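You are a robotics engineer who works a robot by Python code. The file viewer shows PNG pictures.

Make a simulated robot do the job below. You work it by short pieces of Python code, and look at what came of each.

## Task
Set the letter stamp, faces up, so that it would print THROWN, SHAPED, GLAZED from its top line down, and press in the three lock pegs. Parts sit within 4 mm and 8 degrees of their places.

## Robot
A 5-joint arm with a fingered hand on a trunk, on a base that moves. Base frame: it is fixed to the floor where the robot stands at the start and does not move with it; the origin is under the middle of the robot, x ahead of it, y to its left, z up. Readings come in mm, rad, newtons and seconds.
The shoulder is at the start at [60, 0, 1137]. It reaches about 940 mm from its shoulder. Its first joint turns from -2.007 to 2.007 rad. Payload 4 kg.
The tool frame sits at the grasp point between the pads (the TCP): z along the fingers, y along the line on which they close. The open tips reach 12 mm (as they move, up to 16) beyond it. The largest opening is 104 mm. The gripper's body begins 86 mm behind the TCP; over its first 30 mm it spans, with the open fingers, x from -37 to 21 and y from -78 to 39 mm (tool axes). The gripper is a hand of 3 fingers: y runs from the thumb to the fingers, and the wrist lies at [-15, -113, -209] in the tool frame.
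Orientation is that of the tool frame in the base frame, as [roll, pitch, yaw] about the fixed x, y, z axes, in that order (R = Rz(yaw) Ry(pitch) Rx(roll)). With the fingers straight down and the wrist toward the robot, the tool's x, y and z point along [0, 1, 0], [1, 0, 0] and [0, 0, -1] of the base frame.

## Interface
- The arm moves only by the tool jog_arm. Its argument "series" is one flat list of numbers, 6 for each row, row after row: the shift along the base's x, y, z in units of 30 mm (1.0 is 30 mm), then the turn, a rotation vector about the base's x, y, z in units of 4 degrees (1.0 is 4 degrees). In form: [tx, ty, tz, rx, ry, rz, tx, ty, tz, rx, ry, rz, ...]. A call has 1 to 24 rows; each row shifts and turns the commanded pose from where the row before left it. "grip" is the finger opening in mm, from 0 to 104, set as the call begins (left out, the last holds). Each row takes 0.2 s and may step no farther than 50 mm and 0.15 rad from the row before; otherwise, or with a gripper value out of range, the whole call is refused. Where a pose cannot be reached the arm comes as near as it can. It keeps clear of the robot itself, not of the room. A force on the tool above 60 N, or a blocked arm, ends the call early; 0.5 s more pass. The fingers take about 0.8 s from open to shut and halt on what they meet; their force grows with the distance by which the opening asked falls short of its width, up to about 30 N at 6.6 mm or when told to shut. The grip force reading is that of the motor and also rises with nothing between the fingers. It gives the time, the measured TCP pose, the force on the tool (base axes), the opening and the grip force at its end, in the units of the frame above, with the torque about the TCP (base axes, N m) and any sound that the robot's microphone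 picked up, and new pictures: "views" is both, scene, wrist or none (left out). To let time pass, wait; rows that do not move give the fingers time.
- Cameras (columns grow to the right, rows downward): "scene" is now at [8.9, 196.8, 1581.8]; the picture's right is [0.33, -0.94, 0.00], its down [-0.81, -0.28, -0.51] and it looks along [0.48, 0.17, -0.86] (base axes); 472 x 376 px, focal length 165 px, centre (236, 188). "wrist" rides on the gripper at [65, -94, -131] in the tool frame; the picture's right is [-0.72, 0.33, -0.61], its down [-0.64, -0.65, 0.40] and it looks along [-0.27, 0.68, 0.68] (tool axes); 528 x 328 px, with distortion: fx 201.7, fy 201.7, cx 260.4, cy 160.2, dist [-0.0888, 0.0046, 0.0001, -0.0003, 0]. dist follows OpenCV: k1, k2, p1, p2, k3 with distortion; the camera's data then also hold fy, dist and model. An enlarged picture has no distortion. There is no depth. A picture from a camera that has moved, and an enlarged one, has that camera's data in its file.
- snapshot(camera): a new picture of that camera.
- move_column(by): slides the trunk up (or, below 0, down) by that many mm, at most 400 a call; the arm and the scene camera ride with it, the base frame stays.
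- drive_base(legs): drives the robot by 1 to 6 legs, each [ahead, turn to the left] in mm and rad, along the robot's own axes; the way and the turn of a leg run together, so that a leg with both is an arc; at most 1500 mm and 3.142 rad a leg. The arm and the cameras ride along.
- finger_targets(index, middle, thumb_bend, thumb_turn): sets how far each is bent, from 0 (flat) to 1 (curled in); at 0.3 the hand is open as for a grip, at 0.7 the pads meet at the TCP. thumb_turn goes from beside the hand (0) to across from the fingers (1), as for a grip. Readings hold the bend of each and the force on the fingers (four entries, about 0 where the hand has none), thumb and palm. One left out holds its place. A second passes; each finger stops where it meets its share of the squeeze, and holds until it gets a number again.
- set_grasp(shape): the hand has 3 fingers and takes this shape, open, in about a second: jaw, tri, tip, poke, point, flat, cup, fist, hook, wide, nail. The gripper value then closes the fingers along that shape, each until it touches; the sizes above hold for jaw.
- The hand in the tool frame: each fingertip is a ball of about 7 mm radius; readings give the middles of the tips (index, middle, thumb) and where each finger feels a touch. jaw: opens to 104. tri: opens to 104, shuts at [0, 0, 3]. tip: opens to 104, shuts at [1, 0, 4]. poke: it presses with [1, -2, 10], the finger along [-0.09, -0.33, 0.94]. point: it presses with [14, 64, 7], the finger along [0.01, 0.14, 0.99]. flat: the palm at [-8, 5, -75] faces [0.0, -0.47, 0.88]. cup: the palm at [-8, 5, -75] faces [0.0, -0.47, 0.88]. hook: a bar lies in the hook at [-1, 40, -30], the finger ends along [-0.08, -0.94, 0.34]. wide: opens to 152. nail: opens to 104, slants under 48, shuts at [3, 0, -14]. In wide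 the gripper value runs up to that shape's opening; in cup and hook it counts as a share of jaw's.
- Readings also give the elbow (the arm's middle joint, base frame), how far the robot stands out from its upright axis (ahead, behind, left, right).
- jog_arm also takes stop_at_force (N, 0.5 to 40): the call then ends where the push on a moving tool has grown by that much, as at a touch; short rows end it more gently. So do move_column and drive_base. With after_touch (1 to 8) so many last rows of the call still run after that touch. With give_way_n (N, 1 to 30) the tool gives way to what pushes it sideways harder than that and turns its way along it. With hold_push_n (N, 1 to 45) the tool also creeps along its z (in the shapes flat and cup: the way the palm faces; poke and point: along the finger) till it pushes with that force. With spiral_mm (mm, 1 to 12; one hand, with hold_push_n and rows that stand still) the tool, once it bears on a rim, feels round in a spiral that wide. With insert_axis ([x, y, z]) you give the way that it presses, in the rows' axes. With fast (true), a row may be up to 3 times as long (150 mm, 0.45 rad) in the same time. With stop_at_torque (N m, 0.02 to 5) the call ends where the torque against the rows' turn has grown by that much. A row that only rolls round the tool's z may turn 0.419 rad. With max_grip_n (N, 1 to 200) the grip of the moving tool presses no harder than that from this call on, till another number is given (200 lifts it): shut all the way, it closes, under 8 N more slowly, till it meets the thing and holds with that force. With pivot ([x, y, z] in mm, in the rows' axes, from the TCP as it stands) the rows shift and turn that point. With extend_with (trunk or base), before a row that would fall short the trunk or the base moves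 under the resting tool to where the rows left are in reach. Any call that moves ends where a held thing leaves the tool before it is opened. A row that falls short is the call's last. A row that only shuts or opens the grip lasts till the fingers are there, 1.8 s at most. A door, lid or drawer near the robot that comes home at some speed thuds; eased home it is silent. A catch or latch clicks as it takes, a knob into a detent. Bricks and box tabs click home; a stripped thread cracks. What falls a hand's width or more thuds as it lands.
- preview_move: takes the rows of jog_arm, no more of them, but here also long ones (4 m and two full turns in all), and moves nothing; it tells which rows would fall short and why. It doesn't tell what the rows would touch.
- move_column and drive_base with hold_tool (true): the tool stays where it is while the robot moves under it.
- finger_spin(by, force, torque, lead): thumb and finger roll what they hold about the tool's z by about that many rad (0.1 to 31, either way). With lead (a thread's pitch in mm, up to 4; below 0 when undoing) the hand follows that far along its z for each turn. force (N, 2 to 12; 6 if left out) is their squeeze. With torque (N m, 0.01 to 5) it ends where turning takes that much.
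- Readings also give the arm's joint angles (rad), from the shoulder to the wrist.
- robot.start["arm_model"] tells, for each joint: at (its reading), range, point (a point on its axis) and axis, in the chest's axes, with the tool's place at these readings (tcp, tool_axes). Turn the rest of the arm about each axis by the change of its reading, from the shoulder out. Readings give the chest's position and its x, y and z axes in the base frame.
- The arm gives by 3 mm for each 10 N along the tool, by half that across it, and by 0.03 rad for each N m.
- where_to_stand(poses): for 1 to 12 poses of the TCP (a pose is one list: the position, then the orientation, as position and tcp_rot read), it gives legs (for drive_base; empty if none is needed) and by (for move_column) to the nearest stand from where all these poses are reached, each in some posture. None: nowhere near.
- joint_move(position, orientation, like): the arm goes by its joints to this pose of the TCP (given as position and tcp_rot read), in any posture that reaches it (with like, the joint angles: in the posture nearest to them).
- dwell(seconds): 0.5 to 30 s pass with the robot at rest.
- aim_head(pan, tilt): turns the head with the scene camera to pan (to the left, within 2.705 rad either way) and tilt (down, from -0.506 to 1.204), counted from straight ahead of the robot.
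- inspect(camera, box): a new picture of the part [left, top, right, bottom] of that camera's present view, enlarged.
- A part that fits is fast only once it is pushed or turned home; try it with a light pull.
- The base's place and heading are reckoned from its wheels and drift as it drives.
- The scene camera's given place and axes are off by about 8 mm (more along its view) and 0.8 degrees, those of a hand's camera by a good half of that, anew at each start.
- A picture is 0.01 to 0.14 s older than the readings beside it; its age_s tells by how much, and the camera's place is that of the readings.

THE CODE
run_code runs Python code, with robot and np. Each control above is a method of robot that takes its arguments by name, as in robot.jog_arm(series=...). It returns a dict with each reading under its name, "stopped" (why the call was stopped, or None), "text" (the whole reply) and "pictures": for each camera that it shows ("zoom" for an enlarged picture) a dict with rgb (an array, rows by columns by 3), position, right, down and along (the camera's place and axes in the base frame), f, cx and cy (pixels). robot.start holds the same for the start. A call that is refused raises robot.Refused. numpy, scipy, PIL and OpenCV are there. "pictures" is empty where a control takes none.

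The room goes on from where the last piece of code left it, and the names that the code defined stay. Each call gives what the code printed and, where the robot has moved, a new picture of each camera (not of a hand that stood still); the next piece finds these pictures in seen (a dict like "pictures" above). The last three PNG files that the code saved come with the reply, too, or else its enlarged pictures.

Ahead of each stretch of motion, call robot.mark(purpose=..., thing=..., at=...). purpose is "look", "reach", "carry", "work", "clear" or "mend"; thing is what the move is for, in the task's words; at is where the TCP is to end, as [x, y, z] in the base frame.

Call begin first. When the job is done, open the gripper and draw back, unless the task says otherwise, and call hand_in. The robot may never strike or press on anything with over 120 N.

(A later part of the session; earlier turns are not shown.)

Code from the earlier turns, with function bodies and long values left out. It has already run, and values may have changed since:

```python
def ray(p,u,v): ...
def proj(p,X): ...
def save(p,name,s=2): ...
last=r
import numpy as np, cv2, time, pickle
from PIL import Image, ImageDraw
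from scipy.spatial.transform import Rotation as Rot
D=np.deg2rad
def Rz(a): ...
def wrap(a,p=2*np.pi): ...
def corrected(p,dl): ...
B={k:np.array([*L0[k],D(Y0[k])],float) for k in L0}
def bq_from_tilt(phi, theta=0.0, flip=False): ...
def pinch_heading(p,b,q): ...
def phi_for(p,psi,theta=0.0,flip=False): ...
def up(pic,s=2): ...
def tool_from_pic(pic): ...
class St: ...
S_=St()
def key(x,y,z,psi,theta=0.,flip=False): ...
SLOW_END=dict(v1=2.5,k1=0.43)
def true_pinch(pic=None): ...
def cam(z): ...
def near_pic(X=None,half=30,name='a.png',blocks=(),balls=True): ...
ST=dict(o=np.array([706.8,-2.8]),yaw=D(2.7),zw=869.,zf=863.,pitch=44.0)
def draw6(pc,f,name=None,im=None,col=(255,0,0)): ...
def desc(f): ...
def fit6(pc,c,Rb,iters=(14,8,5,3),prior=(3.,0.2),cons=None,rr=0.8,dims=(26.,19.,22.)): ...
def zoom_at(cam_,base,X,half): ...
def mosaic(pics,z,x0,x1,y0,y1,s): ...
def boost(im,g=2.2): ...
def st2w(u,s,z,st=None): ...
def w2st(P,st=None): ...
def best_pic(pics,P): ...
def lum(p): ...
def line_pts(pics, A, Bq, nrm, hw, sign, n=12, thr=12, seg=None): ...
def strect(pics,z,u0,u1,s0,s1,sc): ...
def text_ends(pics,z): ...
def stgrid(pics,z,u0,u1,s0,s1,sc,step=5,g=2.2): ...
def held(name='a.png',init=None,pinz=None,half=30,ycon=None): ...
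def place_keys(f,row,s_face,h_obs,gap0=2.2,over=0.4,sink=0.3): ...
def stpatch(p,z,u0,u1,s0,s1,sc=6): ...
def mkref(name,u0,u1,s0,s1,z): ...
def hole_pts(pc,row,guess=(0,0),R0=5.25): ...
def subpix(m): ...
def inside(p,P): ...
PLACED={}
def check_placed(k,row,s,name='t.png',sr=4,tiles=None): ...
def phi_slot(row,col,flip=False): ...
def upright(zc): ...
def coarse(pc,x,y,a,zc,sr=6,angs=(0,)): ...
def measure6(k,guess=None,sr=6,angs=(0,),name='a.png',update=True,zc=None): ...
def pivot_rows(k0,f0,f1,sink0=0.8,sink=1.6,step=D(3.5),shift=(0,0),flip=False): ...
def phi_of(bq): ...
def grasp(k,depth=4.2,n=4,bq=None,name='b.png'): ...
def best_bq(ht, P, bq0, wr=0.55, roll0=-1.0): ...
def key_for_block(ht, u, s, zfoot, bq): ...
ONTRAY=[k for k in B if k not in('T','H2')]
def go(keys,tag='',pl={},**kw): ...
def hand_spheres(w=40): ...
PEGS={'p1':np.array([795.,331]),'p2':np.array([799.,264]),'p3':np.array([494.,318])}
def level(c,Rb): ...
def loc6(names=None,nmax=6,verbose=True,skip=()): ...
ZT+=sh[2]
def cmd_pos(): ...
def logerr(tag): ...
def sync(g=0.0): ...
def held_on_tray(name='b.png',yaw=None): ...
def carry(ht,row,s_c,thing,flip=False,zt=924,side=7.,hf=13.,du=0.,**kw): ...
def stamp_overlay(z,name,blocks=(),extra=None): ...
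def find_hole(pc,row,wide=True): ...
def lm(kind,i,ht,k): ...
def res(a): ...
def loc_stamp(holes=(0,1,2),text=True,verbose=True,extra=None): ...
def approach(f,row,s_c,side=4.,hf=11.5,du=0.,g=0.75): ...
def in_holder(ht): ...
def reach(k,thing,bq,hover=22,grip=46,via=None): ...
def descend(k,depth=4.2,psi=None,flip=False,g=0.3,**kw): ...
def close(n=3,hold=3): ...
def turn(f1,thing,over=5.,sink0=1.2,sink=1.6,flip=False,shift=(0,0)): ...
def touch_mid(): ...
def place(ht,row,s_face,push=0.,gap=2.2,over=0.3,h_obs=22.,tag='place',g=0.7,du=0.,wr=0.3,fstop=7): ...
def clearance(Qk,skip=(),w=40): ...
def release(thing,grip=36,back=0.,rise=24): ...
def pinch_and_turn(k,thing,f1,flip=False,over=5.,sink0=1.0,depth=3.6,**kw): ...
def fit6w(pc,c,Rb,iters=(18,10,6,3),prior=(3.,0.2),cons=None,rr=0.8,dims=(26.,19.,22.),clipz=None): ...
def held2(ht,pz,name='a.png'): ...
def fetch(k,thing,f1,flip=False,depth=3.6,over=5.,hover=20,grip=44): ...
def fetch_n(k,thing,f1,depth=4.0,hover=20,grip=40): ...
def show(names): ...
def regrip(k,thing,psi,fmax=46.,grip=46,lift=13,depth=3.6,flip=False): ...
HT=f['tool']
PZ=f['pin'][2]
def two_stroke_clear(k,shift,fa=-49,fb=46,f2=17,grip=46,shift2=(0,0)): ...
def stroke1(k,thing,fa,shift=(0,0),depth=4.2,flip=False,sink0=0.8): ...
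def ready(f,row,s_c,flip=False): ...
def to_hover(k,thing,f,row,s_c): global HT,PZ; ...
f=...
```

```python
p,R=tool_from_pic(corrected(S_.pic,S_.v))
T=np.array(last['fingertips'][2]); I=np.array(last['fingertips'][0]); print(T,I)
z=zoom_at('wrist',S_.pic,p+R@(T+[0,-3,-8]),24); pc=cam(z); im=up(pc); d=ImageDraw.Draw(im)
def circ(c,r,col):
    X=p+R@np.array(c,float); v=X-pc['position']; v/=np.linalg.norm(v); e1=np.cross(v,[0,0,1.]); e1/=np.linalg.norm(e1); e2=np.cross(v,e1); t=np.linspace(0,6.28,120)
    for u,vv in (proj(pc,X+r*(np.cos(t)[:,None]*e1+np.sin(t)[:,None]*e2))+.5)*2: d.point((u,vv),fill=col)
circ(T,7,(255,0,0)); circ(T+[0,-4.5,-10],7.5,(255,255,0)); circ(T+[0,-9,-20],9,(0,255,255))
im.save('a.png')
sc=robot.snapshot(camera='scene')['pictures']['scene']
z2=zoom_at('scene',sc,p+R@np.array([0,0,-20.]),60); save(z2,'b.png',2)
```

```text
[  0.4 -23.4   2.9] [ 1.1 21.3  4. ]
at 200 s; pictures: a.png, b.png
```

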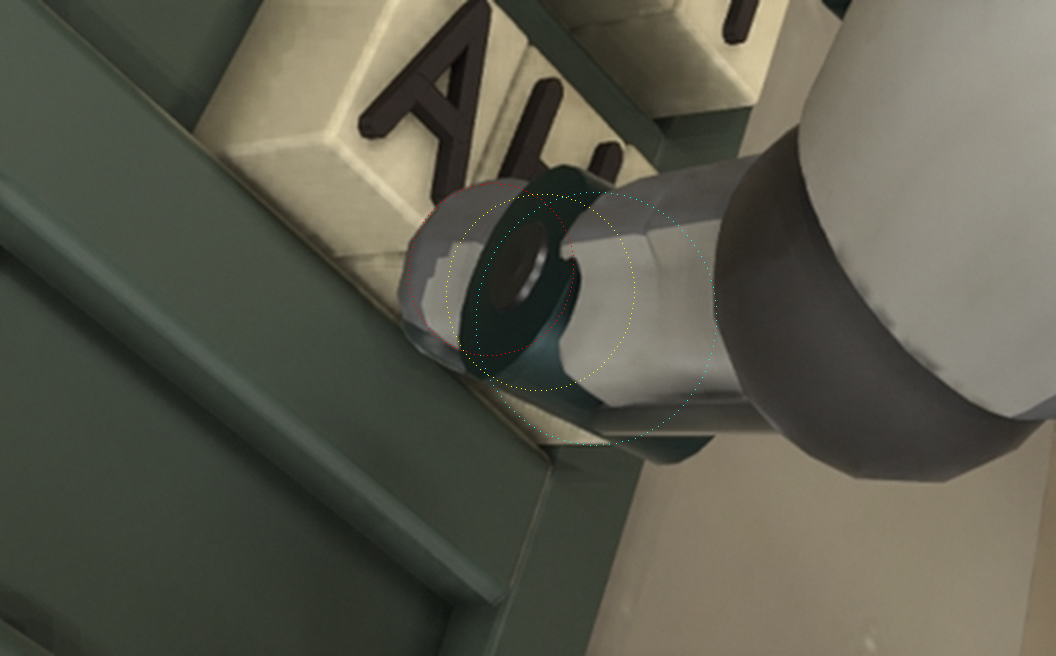

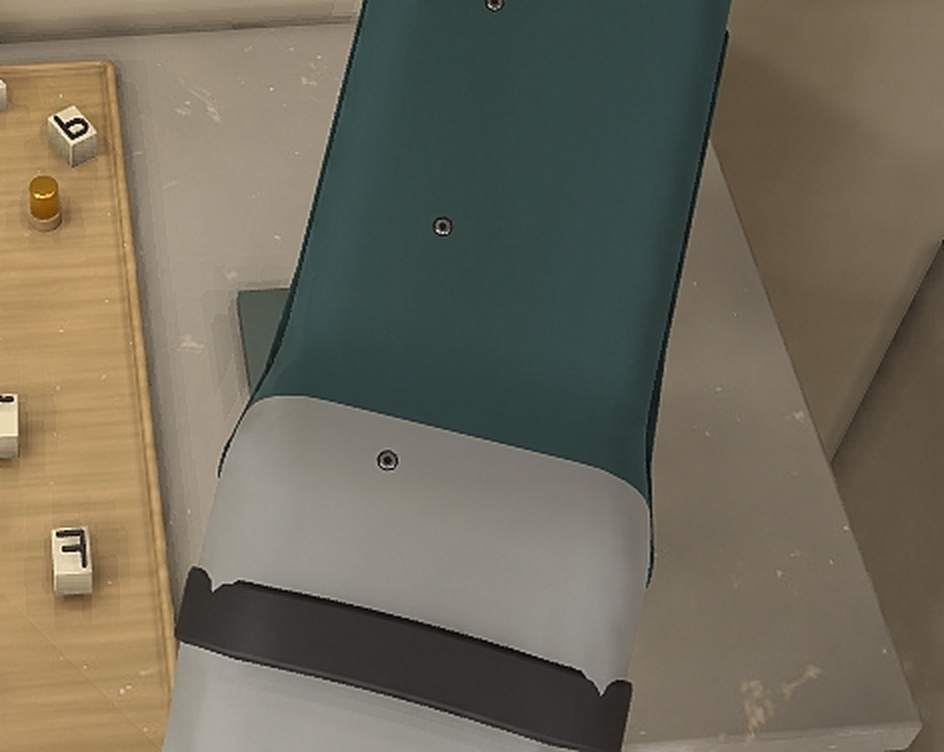

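```python
o,dv=ray(pc,520/2-.5,263/2-.5); ol=R.T@(o-p); dl=R.T@dv
for xs in (7,8,9,10): 
    X=ol+dl*(xs-ol[0])/dl[0]; print(xs,(X-T).round(1))
for (u,v) in ((590,168),(468,376)):
    o,dv=ray(pc,u/2-.5,v/2-.5); dl=R.T@dv; print((ol+dl*(8-ol[0])/dl[0]-T).round(1))
x,y,a=B['P']; print(np.degrees(phi_for([x,y,876],a)), np.degrees(phi_slot(1,3,True)), np.degrees(phi_slot(1,3)))
kk=key(x,y,ZT-4,a); print(clearance([kk],skip=['P'],w=44), clearance(pivot_rows(kk,phi_of(kk[3:]),phi_slot(1,3,True)),skip=['P'],w=26))
```

```text
7 [  6.6  -8.2 -17.9]
8 [  7.6  -9.3 -20. ]
9 [  8.6 -10.5 -22. ]
10 [  9.6 -11.6 -24. ]
[  7.6  -2.1 -24.4]
[  7.6 -18.6 -19.5]
21.787167395473325 15.183082253524853 15.050559100657262
{'floor': (9.3, 0), 'E1': (9.8, 1)} {'floor': (8.2, 0)}
at 200 s; pictures: none, as the robot has not moved
```

```python
fetch('P','letter P',phi_slot(1,3,True)-D(1),depth=3.2,over=3)
```

```text
phi 21.8 -> 14.2 {'floor': (8.1, 0)} {'floor': (9.3, 0), 'E1': (9.8, 1)}
{'floor': (33.3, 0)}
to P n10 t 202.3 pinch [854.3 247.7 900.9] err cam [2.3 1.  0.9] read [1.5 1.8 0.3] rerr [ 0.12  0.34 -0.36] F [-0.4, 0.9, 0.0] w 39.4 ff 0.1 [0.0, 0.1, 0.0, 0.0, 0.1, 0.0] tips [1.0, 29.1, 5.6] [0.2, -29.5, 2.9]  []
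loc ['P', 'E1', 'Z', 'D1'] [-0.99 -0.04  0.21] [-0.02 -0.03  0.  ] res [0.8 1.  0.7 2.8] err [ 1.94  1.23 -0.12]
P [852.19 246.32] yaw -147.5 moved [ 0.3 -0.3] turned 0.7 inl 93/111 rms 0.12
down n4 t 203.4 pinch [853.1 246.5 874.8] err cam [ 0.9  0.2 -1.9] read [ 1.7 -0.6 -2.2] rerr [ 0.24  0.24 -0.45] F [0.0, 0.2, -0.6] w 39.4 ff 0.1 [0.0, 0.0, 0.0, 0.1, 0.0, 0.1] tips [1.0, 29.1, 5.6] [0.2, -29.5, 2.9]  []
loc ['P', 'Z'] [-0.01  0.38 -0.15] [-0.02 -0.   -0.01] res [0.6 0.8] err [ 0.66 -0.25 -1.92]
at 203 s; pictures: scene, wrist, a.png
```

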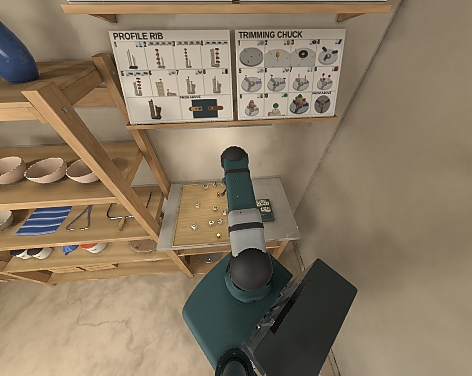

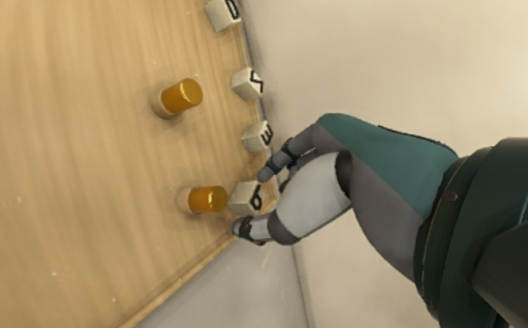

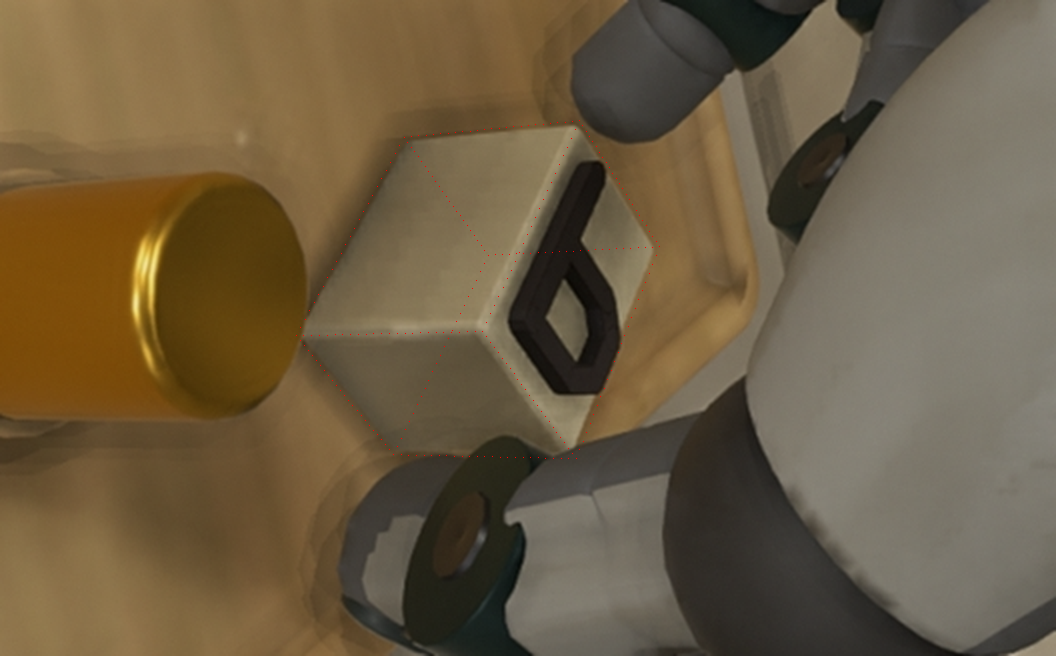

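```python
PEGPICS=[]
def grab_pegs(names=('p1','p2','p3'),show=False):
    for i,n in enumerate(names):
        z=zoom_at('wrist',S_.pic,[*PEGS[n],ZT-2],30)
        if z is None: continue
        pc=cam(z); PEGPICS.append((n,pc))
        if show: save(pc,'peg%d.png'%i,2)
grab_pegs(('p1','p2'),True)
```

```text
at 203 s; pictures: peg0.png, peg1.png
```

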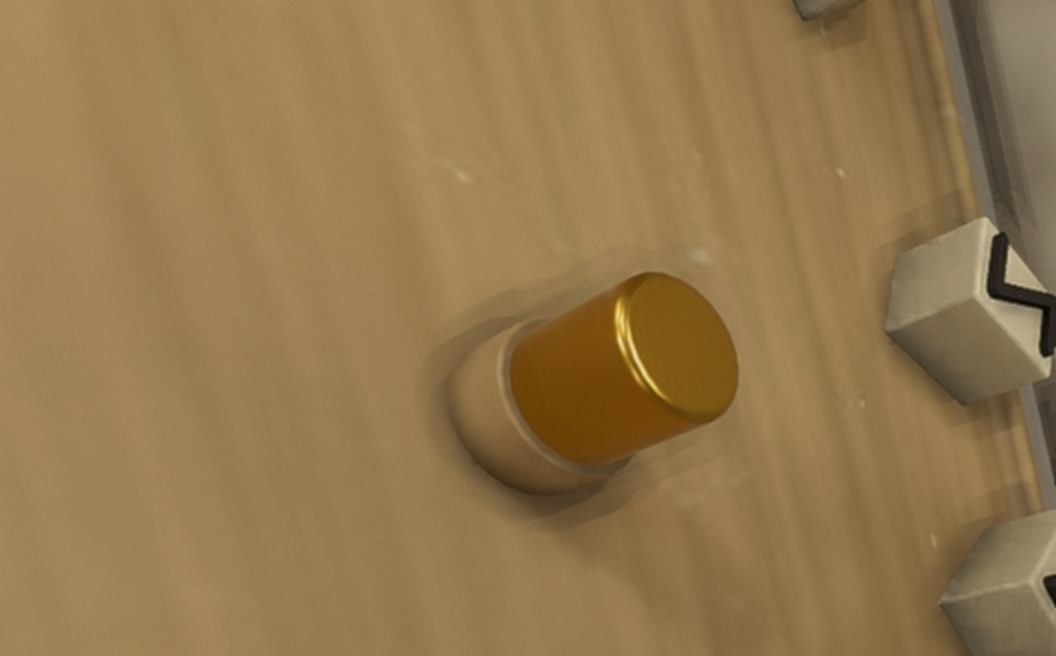

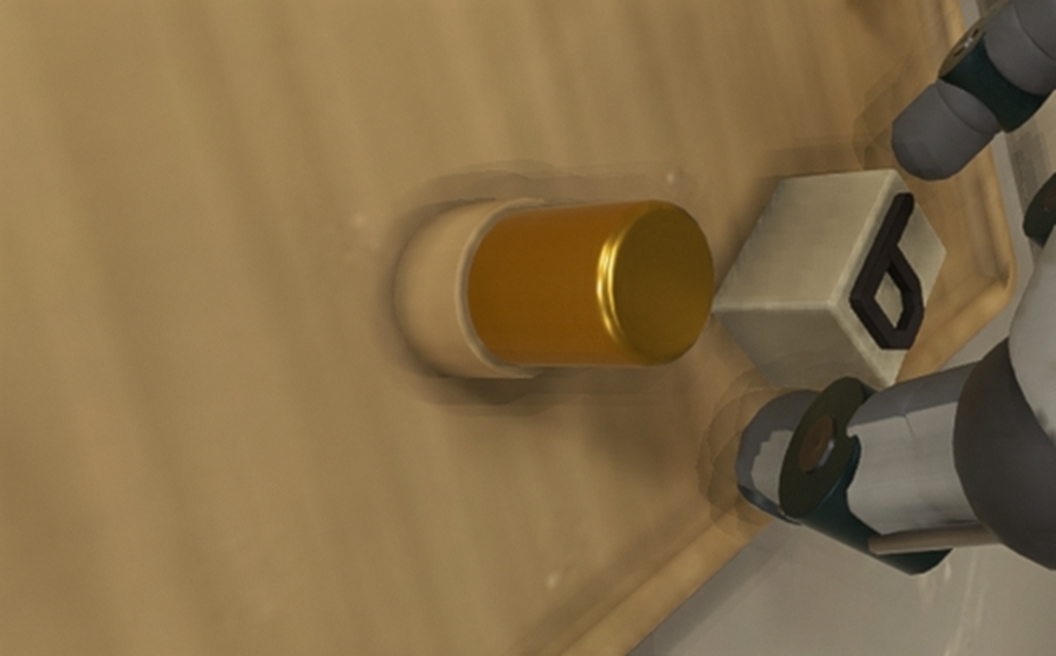

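```python
f=pinch_and_turn('P','letter P',phi_slot(1,3,True)-D(1),over=3,depth=3.0,sink0=0.7); print(ready(f,1,66.9,flip=True))
```

```text
off [ 0.7 -0.2 -2.1]
close n4 t 204.7 pinch [852.  246.2 878.4] err cam [ 1.2 -0.2 -0.2] read [ 0.1  0.1 -0.1] rerr [ 0.36  0.16 -0.44] F [-0.4, -0.7, 0.1] w 21.6 ff 2.2 [3.6, 0.0, 0.0, 0.1, 3.6, 0.0] tips [0.6, 17.3, 4.1] [0.4, -20.4, 2.6]  ['mean force: [0.04, -0.08, 0.1]', 'touch: [[0.0, 11.8, 4.1], -, [0.5, -13.8, 2.7]]']
pivot n6 t 206.3 pinch [852.2 245.8 877.5] err cam [ 0.8 -0.5  0.1] read [ 0.5 -0.4  0.1] rerr [ 0.07 -0.06 -0.25] F [-0.5, 0.2, 0.9] w 17.8 ff 0.8 [2.1, 0.0, 0.1, 0.1, 2.4, 0.0] tips [0.0, 16.8, 4.6] [-0.5, -20.5, 4.1]  ['touch: [[0.1, 12.3, 5.5], -, [-0.3, -13.7, 4.6]]']
loc ['E1', 'Z'] [-0.84 -0.42 -0.62] [ 0.03 -0.03 -0.01] res [1.1 0.8] err [ 0.    0.38 -0.12]
on tray top [852.04 246.02 880.32] roll 1.4 pitch 0.5 yaw 23.4 h 22.0 inl 83/83 rms 0.06 | pinch in block [-0.28  0.75  7.91] shifts -2.7 -3.3 pinch yaw 22.8 tool c [ 1.79 -1.19 11.43] tips mid y -1.8
at slot roll,pitch,yaw [-0.7 -0.  -0.1]
True
at 206 s; pictures: scene, wrist, b.png
```

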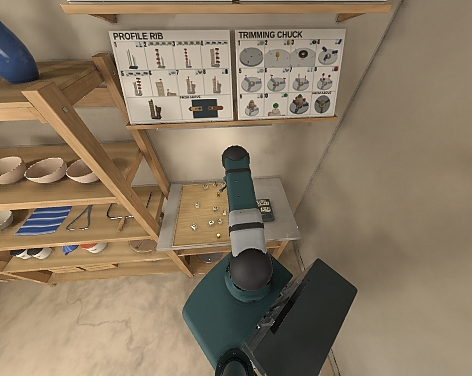

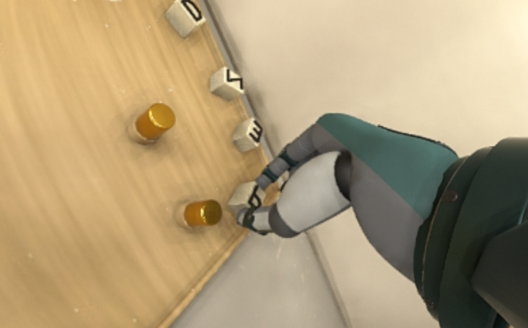

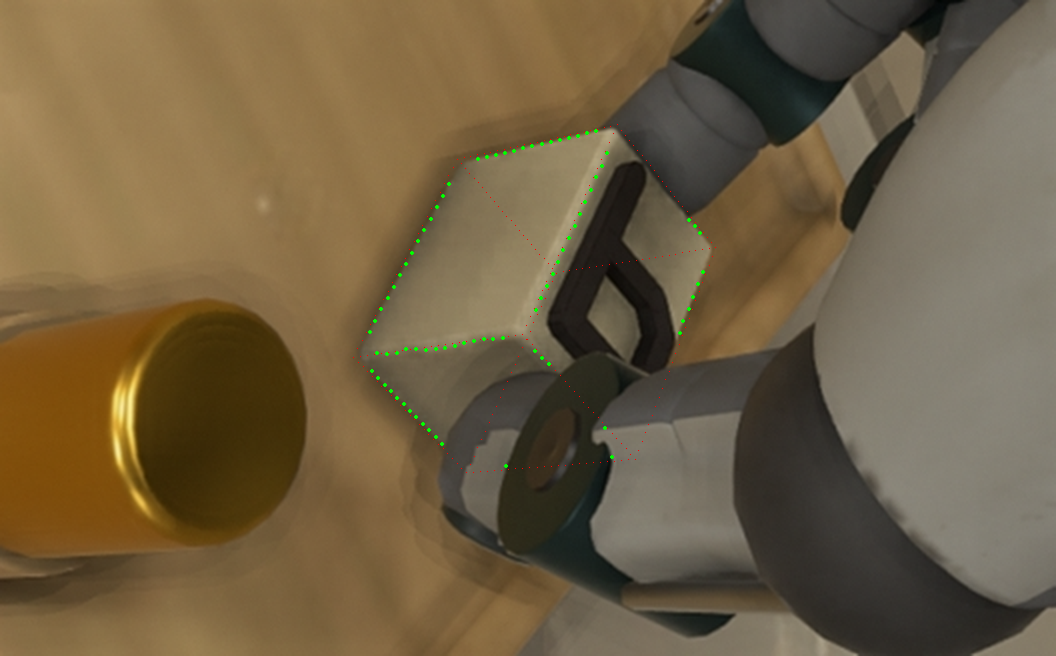

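```python
grab_pegs(('p1','p2'))
HT=f['tool']; PZ=f['pin'][2]; ONTRAY.remove('P')
carry(HT,1,66.9,'letter P',flip=True,hf=16,side=14,du=-1.0,grip=0,max_grip_n=3); loc_stamp(); f=held2(HT,PZ)
stamp_overlay(zoom_at('wrist',S_.pic,true_pinch()-[0,0,12],55),'c.png',blocks=[PLACED['A1']])
```

```text
bq [130.  156.6] block roll,pitch,yaw [-0.7 -0.  -0.1]
{'floor': (34.6, 0)}
speed x1.34
carry n24 t 211.5 pinch [654.7  74.9 901.8] err cam [ 1.3 -0.5  0.6] read [ 0.   0.1 -0.1] rerr [-0.14 -0.09 -0.21] F [-0.1, -0.8, -0.1] w 17.0 ff 2.8 [4.1, 0.0, 0.0, 0.1, 3.9, 0.1] tips [0.0, 16.8, 4.6] [-0.5, -20.5, 4.1]  ['touch: [[0.6, 11.6, 5.1], -, [0.8, -13.6, 4.5]]']
loc ['t0', 't1', 't2', 't3', 't4', 'h1', 'h2'] [-0.58 -2.5  -1.01] [-0.02  0.03  0.04] res 1.7 0.62 pinch [-44.27  77.3  902.58] err [ 0.6  -3.09  1.4 ]
held top [653.38  73.2  904.98] roll 2.0 pitch 0.1 yaw -175.3 h 22.0 inl 63/63 rms 0.06 | pinch in block [-0.72  0.8   8.57] shifts -4.4 -4.1 pinch yaw -176.4 tool c [ 2.1  -0.75 12.05] touch mid -1.1
foot centre [-44.97  77.39  16.73] lowest 16.4
at 211 s; pictures: scene, wrist, a.png, c.png
```

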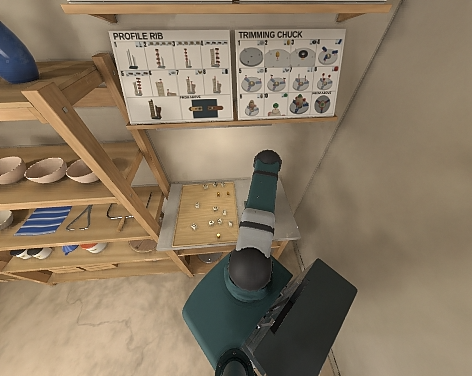

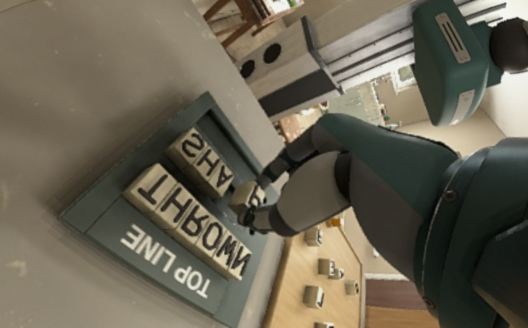

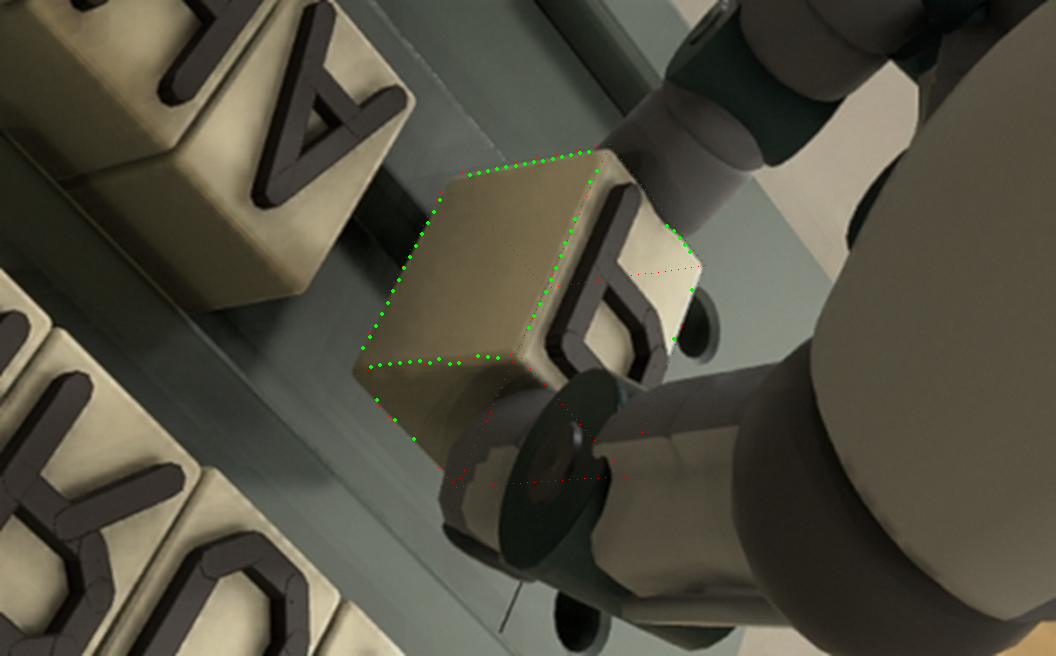

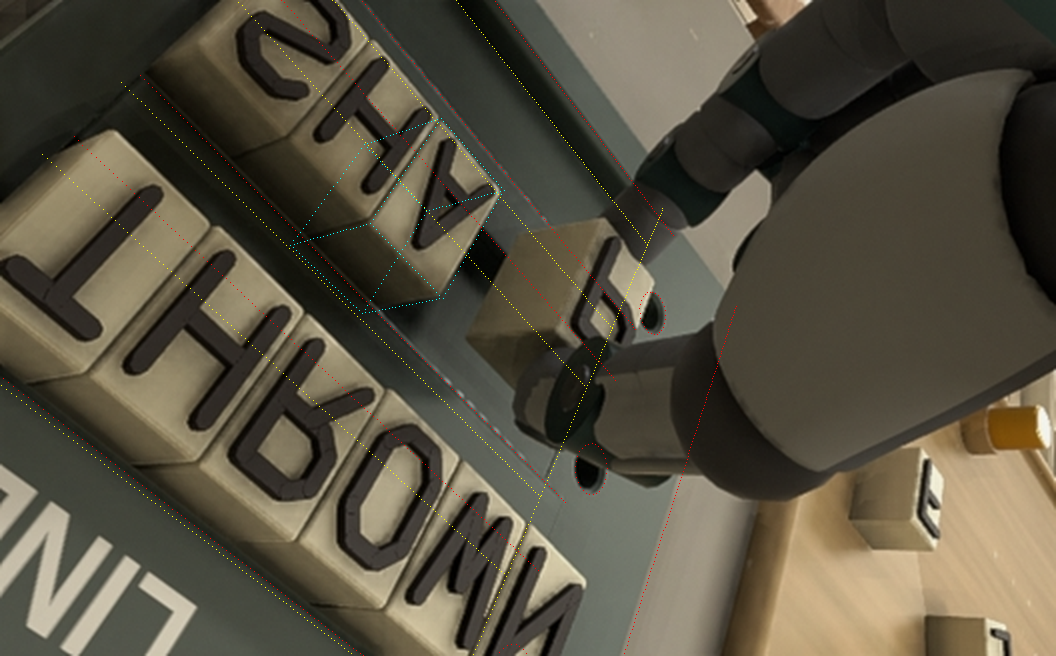

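```python
approach(f,1,67.1,side=4,hf=11,g=0.6); loc_stamp(); f=held2(f['tool'],PZ)
```

```text
block roll,pitch,yaw [-3.   0.2  0.6]
approach n4 t 212.6 pinch [654.2  67.2 895.9] err cam [-1.2  0.8 -1. ] read [ 0.1  0.9 -0.8] rerr [-0.31 -0.11 -0.24] F [0.9, -0.3, 0.2] w 17.0 ff 2.8 [4.0, 0.0, 0.1, 0.1, 4.0, 0.0] tips [0.0, 16.8, 4.6] [-0.5, -20.5, 4.1]  ['touch: [[-0.2, 12.0, 4.8], -, [0.8, -14.1, 4.2]]']
loc ['t0', 't1', 't2', 't3', 't4', 'h2'] [-1.36 -1.03 -2.92] [-0.03  0.11  0.13] res 0.7 0.38 pinch [-42.89  69.57 897.  ] err [ 0.47 -1.75  0.15]
held top [654.66  66.28 899.57] roll 6.4 pitch 2.2 yaw -176.4 h 22.0 inl 34/35 rms 0.08 | pinch in block [-1.1   1.33  8.22] shifts -3.3 -3.5 pinch yaw -178.7 tool c [ 1.97 -0.72 11.82] touch mid -1.1
foot centre [-43.22  68.74  11.46] lowest 9.9
at 213 s; pictures: scene, wrist, a.png
```

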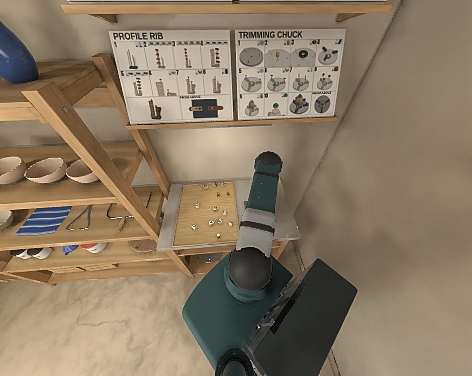

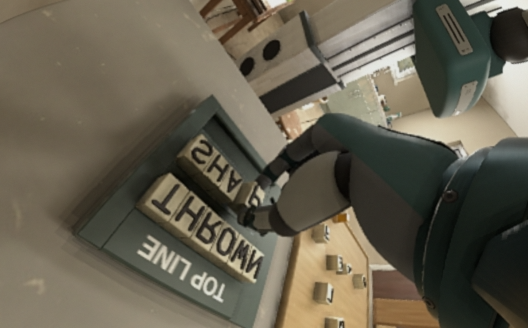

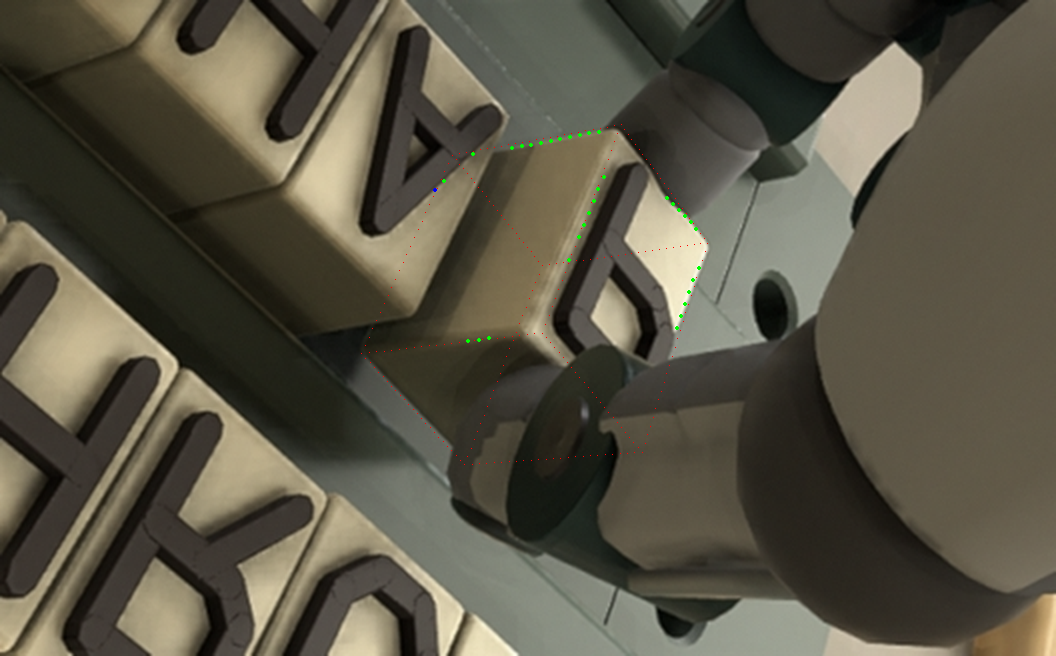

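```python
Mh=Rot.from_euler('xyz',[-3.0,0.2,0.6],degrees=True).as_matrix()
Rb=S_.R.T@Rz(ST['yaw'])@Mh@Rz(np.pi)
dR=Rot.from_matrix(HT[1].T@Rb).as_rotvec(); print(np.degrees(dR))
ht=(np.array([2.0,-0.9,11.8]),HT[1]@Rot.from_rotvec(dR*0.4).as_matrix()); in_holder(ht)
place(ht,1,57.3,push=0.0,g=0.9,over=0.2); loc_stamp(); in_holder(ht); near_pic(half=35)
```

```text
[1.18942514 0.02185432 1.39115584]
foot centre [-43.53  69.43  11.41] lowest 10.9
block roll,pitch,yaw [-2.   0.   0.1]
foot above floor at the end -0.2
place n9 t 214.9 pinch [655.6  64.2 885.2] err cam [ 0.1  2.4 -0.4] read [-1.   2.4 -0.5] rerr [-0.06 -0.08  0.14] F [-0.5, 0.5, 2.4] w 19.1 ff 2.4 [4.2, 0.0, 0.0, 0.0, 4.3, 0.1] tips [0.0, 16.8, 4.6] [0.1, -20.1, 2.8]  ['touch: [[0.3, 11.7, 3.7], -, [-0.1, -14.4, 3.0]]']
loc ['t0', 't1', 't2', 't3', 't4', 'h1'] [-0.73 -1.68 -1.68] [0.02 0.06 0.05] res 1.0 0.49 pinch [-43.17  66.81 886.15] err [0.4  0.14 0.51]
foot centre [-43.75  66.86   0.55] lowest 0.2
at 215 s; pictures: scene, wrist, a.png
```

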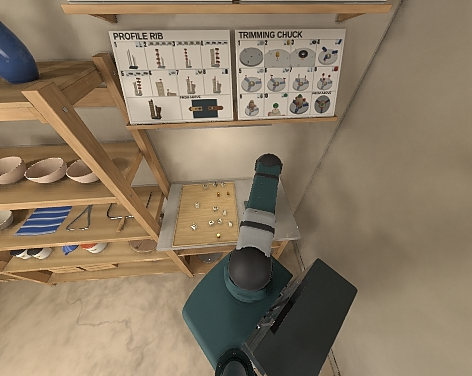

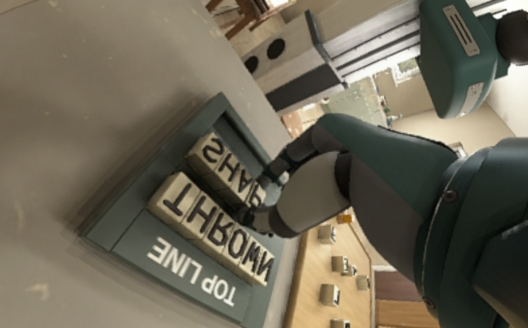

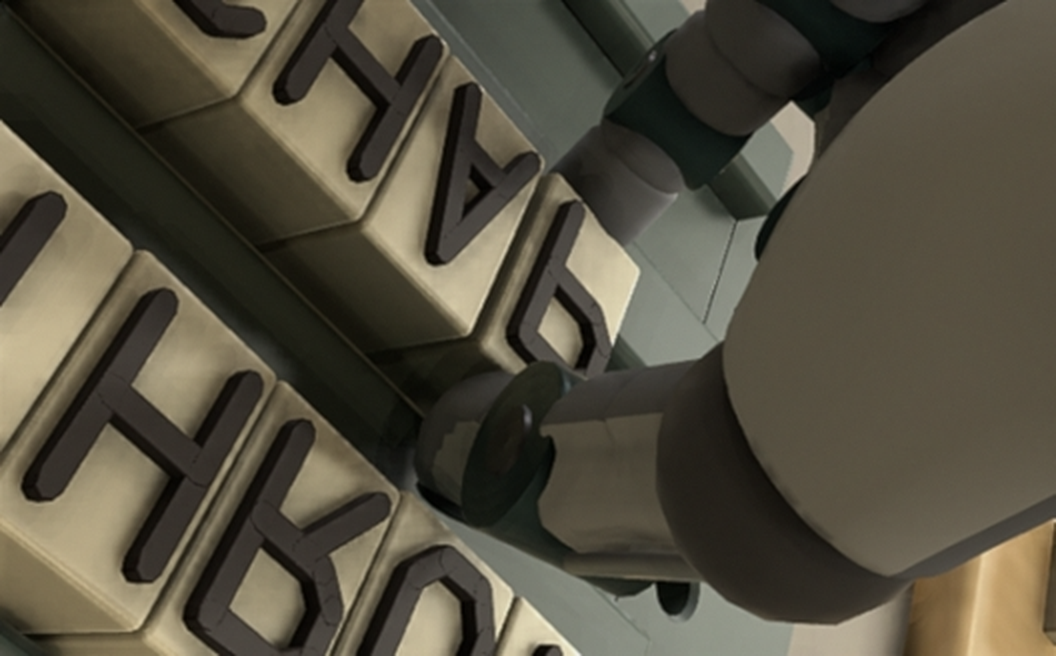

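```python
release('letter P',grip=28,back=0.9); loc_stamp(); PLACED['P']=check_placed('P',1,67.1)
stamp_overlay(zoom_at('wrist',S_.pic,st2w(-22,55,885),60),'c.png',blocks=[PLACED['P']])
```

```text
release n6 t 216.4 pinch [655.1  66.6 908.8] err cam [1.4 0.1 0. ] read [-0.5 -0.6  0.1] rerr [-0.18 -0.13 -0.22] F [0.7, -0.4, -0.3] w 29.1 ff 0.2 [0.1, 0.0, 0.0, 0.0, 0.1, 0.0] tips [0.2, 22.9, 4.0] [0.2, -21.6, 2.7]  []
loc ['t0', 't1', 't2', 't3', 't4', 'h2'] [-0.69 -1.9  -1.38] [-0.02  0.05  0.08] res 0.9 0.37 pinch [-43.75  69.19 909.63] err [ 1.33 -2.2   0.84]
P u -0.13 s 68.38 free z 2.2 roll -0.8 pitch 0.0 yaw 0.5 38
at 216 s; pictures: scene, wrist, t.png, c.png
```

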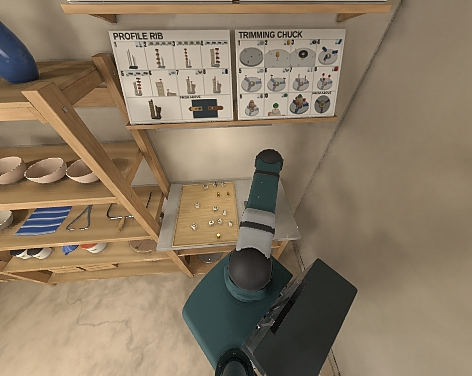

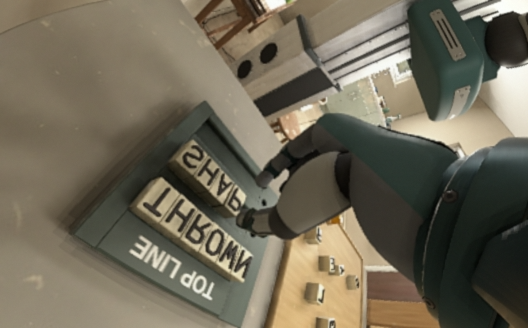

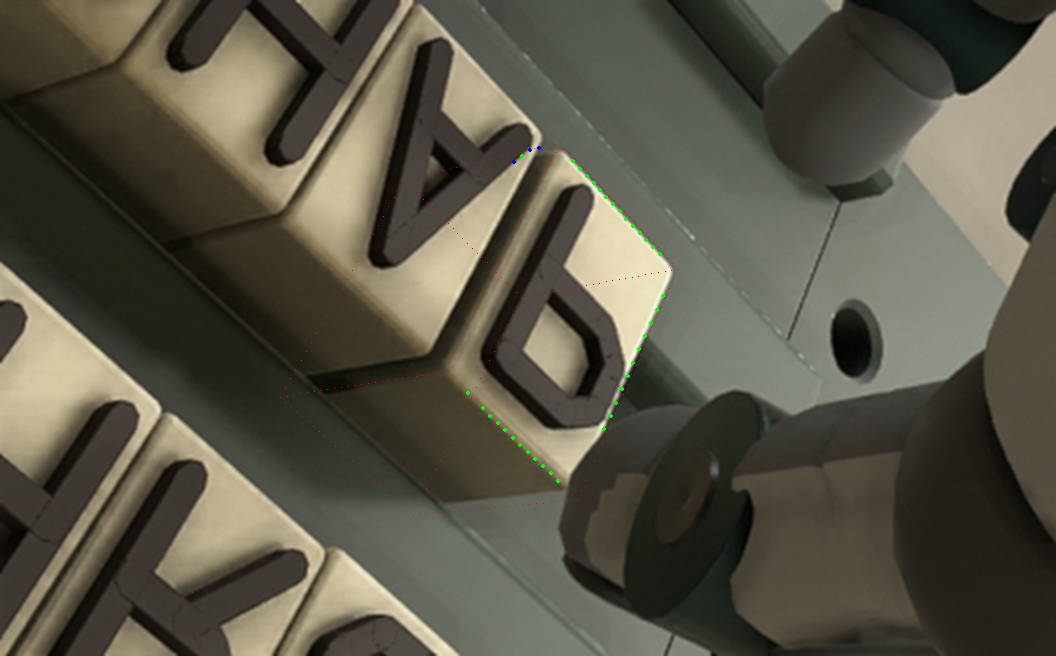

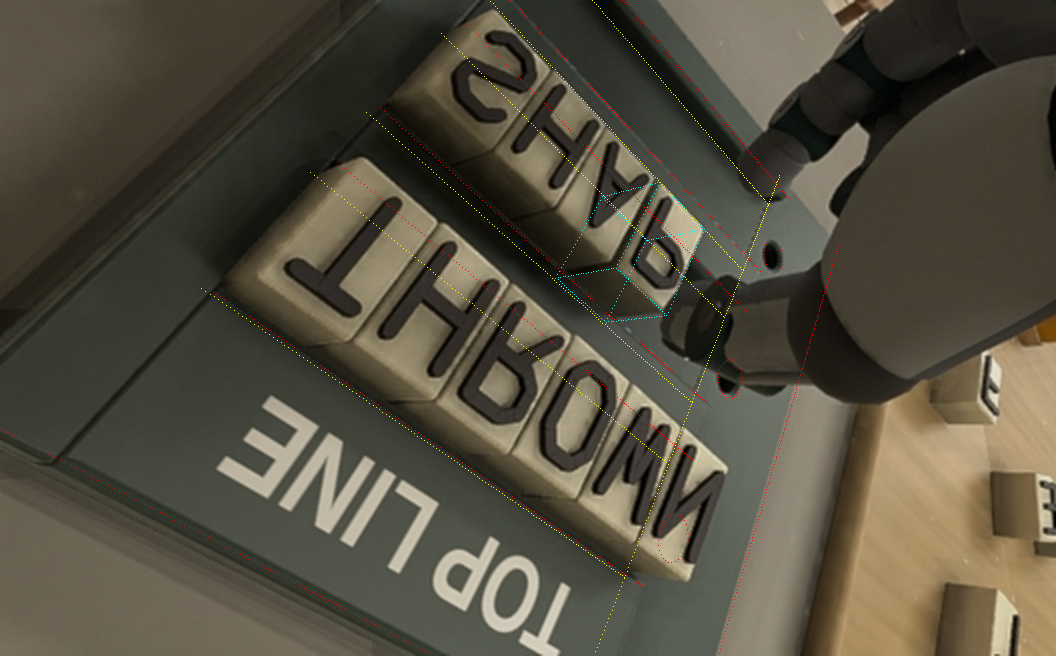

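```python
print(np.degrees(phi_slot(1,4)))
fetch('E2','letter E',phi_slot(1,4)+D(0.5),flip=True,depth=3.4,over=3)
```

```text
13.30514400399778
phi 3.1 -> 13.8 {'floor': (8.1, 0)} {'floor': (9.1, 0)}
{'floor': (33.1, 0)}
Traceback (most recent call last):
  File "code81", line 7, in fetch
    reach(k,thing,kk[3:],hover=hover,grip=grip)
    ~~~~~^^^^^^^^^^^^^^^^^^^^^^^^^^^^^^^^^^^^^^
  File "code66", line 11, in reach
    return go(keys,'to '+k,pl=pl,grip=grip)
  File "code52", line 16, in go
    return jog(Qk,tag,**kw)
  File "code26", line 28, in jog
    if not pv.startswith('every row is in reach'): raise RuntimeError(pv)
                                                   ^^^^^^^^^^^^^^^^^^^^^^
RuntimeError: would fall short: row 6 (row 6: joint 5 at its end (1 is at the shoulder); short by 24.0 mm and 0.035 rad; no clear posture reaches the last pose from here; with extend_with the robot looks for a place from which the rows are in reach)
fingertips at the last pose, as now bent (base frame): [[568.0, 305.0, 900.0], [589.0, 321.0, 952.0], [608.0, 323.0, 901.0]]
at 216 s; pictures: scene, wrist
```

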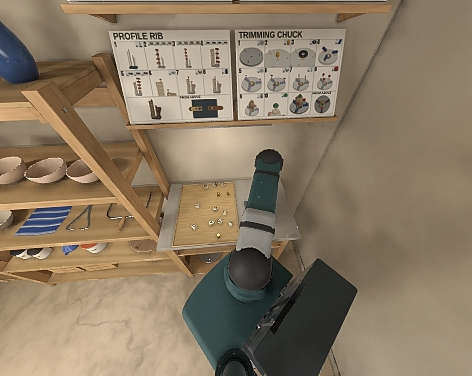

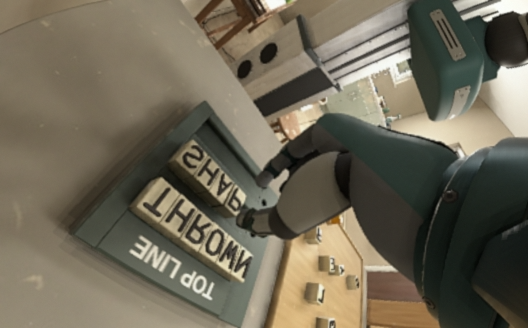

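```python
x,y,a=B['E2']
for ph in (3.1,4,5,5.5,6,7,-5.5,-6):
    bq=bq_from_tilt(D(ph),0,True); print(ph,np.degrees(bq).round(1),np.degrees(wrap(pinch_heading([x,y,876],*bq)-a)).round(1))
print(robot.start['arm_model'] if False else [ (j['range']) for j in robot.start['arm_model']['joints']] if isinstance(robot.start['arm_model'],dict) and 'joints' in robot.start['arm_model'] else robot.start['arm_model'])
```

```text
3.1 [127.1 174.9] -0.0
4 [127.2 173.4] 1.0
5 [127.3 171.7] 2.2
5.5 [127.3 170.9] 2.8
6 [127.4 170.1] 3.3
7 [127.6 168.5] 4.5
-5.5 [ 127.3 -170.9] -10.1
-6 [ 127.4 -170.1] -10.7
{'at': [0.61348, 0.52918, 0.0, 1.6832, 0.0, 0.28344, -0.011], 'range': [[-1.95477, 1.95477], [-0.31416, 2.70526], [0.0, 0.0], [0.03491, 2.56563], [0.0, 0.0], [-2.00713, 2.00713], [-3.00197, 3.00197]], 'point': [[60.0, 0.0, -99.9], [60.0, 0.0, 0.1], [102.0, -29.6, 87.9], [226.4, -117.2, 274.1], [319.1, -182.4, 236.2], [477.0, -293.6, 91.8], [511.5, -317.9, 35.9]], 'axis': [[0.0, 0.0, -1.0], [0.5757, 0.8177, 0.0], [0.0, 0.0, 0.0], [0.5757, 0.8177, 0.0], [0.0, 0.0, 0.0], [0.5757, 0.8177, 0.0], [0.4921, -0.3465, -0.7986]], 'slides': [False, False, False, False, False, False, False], 'tcp': [578.2, -346.8, -117.5], 'tool_axes': [[0.5685, 0.8227, -0.0066], [0.8227, -0.5685, 0.0], [-0.0038, -0.0054, -1.0]]}
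at 216 s; pictures: none, as the robot has not moved
```

```python
def key_c(x,y,z,psi,flip=False):
    ph=phi_for([x,y,z],psi,0,flip)
    if flip and abs(ph)<D(5.3): ph=D(5.3)*np.sign(ph)
    return np.r_[x,y,z,bq_from_tilt(ph,0,flip)]
def descend(k,depth=4.2,psi=None,flip=False,g=0.3,**kw):
    x,y,a=B[k]; sync(g); kk=key_c(x,y,ZT-depth,a if psi is None else psi,flip=flip)
    if flip: assert kk[4]*S_.bq[1]>0
    return go([kk],'down',pl=dict(v0=8,**SLOW_END),**kw)
def fetch(k,thing,f1,flip=False,depth=3.6,over=5.,hover=20,grip=44,shift=(0,0)):
    x,y,a=B[k]; kk=key_c(x,y,ZT-4,a,flip=flip); f0=phi_of(kk[3:])
    cl=clearance(pivot_rows(kk,f0,f1+np.sign(f1-f0)*D(over),flip=flip,shift=shift),skip=[k],w=26); cl2=clearance([kk],skip=[k],w=grip)
    print('phi %.1f -> %.1f'%(np.degrees(f0),np.degrees(f1)),cl,cl2); assert min(v[0] for v in list(cl.values())+list(cl2.values()))>1
    reach(k,thing,kk[3:],hover=hover,grip=grip)
    loc6(); f=measure6(k,name='c.png',angs=D(np.array([-3,0,3]))); assert f['inl'].sum()>35 and np.linalg.norm(B[k][:2]-[x,y])<4
    descend(k,depth=depth,flip=flip); loc6(); near_pic(blocks=[B[k]])
fetch('E2','letter E',phi_slot(1,4)+D(0.5),flip=True,depth=3.4,over=4)
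```

```text
phi 5.3 -> 13.8 {'floor': (8.1, 0)} {'floor': (9.1, 0)}
{'floor': (33.1, 0)}
to E2 n10 t 218.7 pinch [591.9 316.1 899.5] err cam [ 2.7  1.4 -0.5] read [ 1.1  0.6 -0.5] rerr [-0.14 -0.17 -0.42] F [-0.2, 0.1, -0.1] w 43.8 ff 0.0 [0.0, 0.0, 0.0, 0.0, 0.0, 0.0] tips [-0.4, 29.5, 4.0] [-0.1, -29.7, 2.8]  []
loc ['L', 'F'] [-1.36 -1.68 -0.47] [ 0.04 -0.05  0.01] res [0.2 0.7] err [ 3.37 -0.92 -0.64]
E2 [589.65 314.59] yaw -156.2 moved [ 0.5 -0.2] turned -0.2 inl 55/55 rms 0.04
down n4 t 219.7 pinch [589.4 316.4 876.3] err cam [-0.3  1.8 -0.3] read [-0.6  0.6 -0.2] rerr [-0.28 -0.22 -0.17] F [0.2, 0.3, 0.2] w 43.8 ff 0.0 [0.0, 0.0, 0.0, 0.1, 0.1, 0.1] tips [-0.4, 29.5, 4.0] [-0.1, -29.7, 2.8]  []
loc ['L', 'E2', 'F'] [-1.88 -0.89 -1.02] [ 0.02 -0.04  0.01] res [0.4 0.5 0.8] err [ 1.4   0.05 -0.67]
at 220 s; pictures: scene, wrist, c.png, a.png
```

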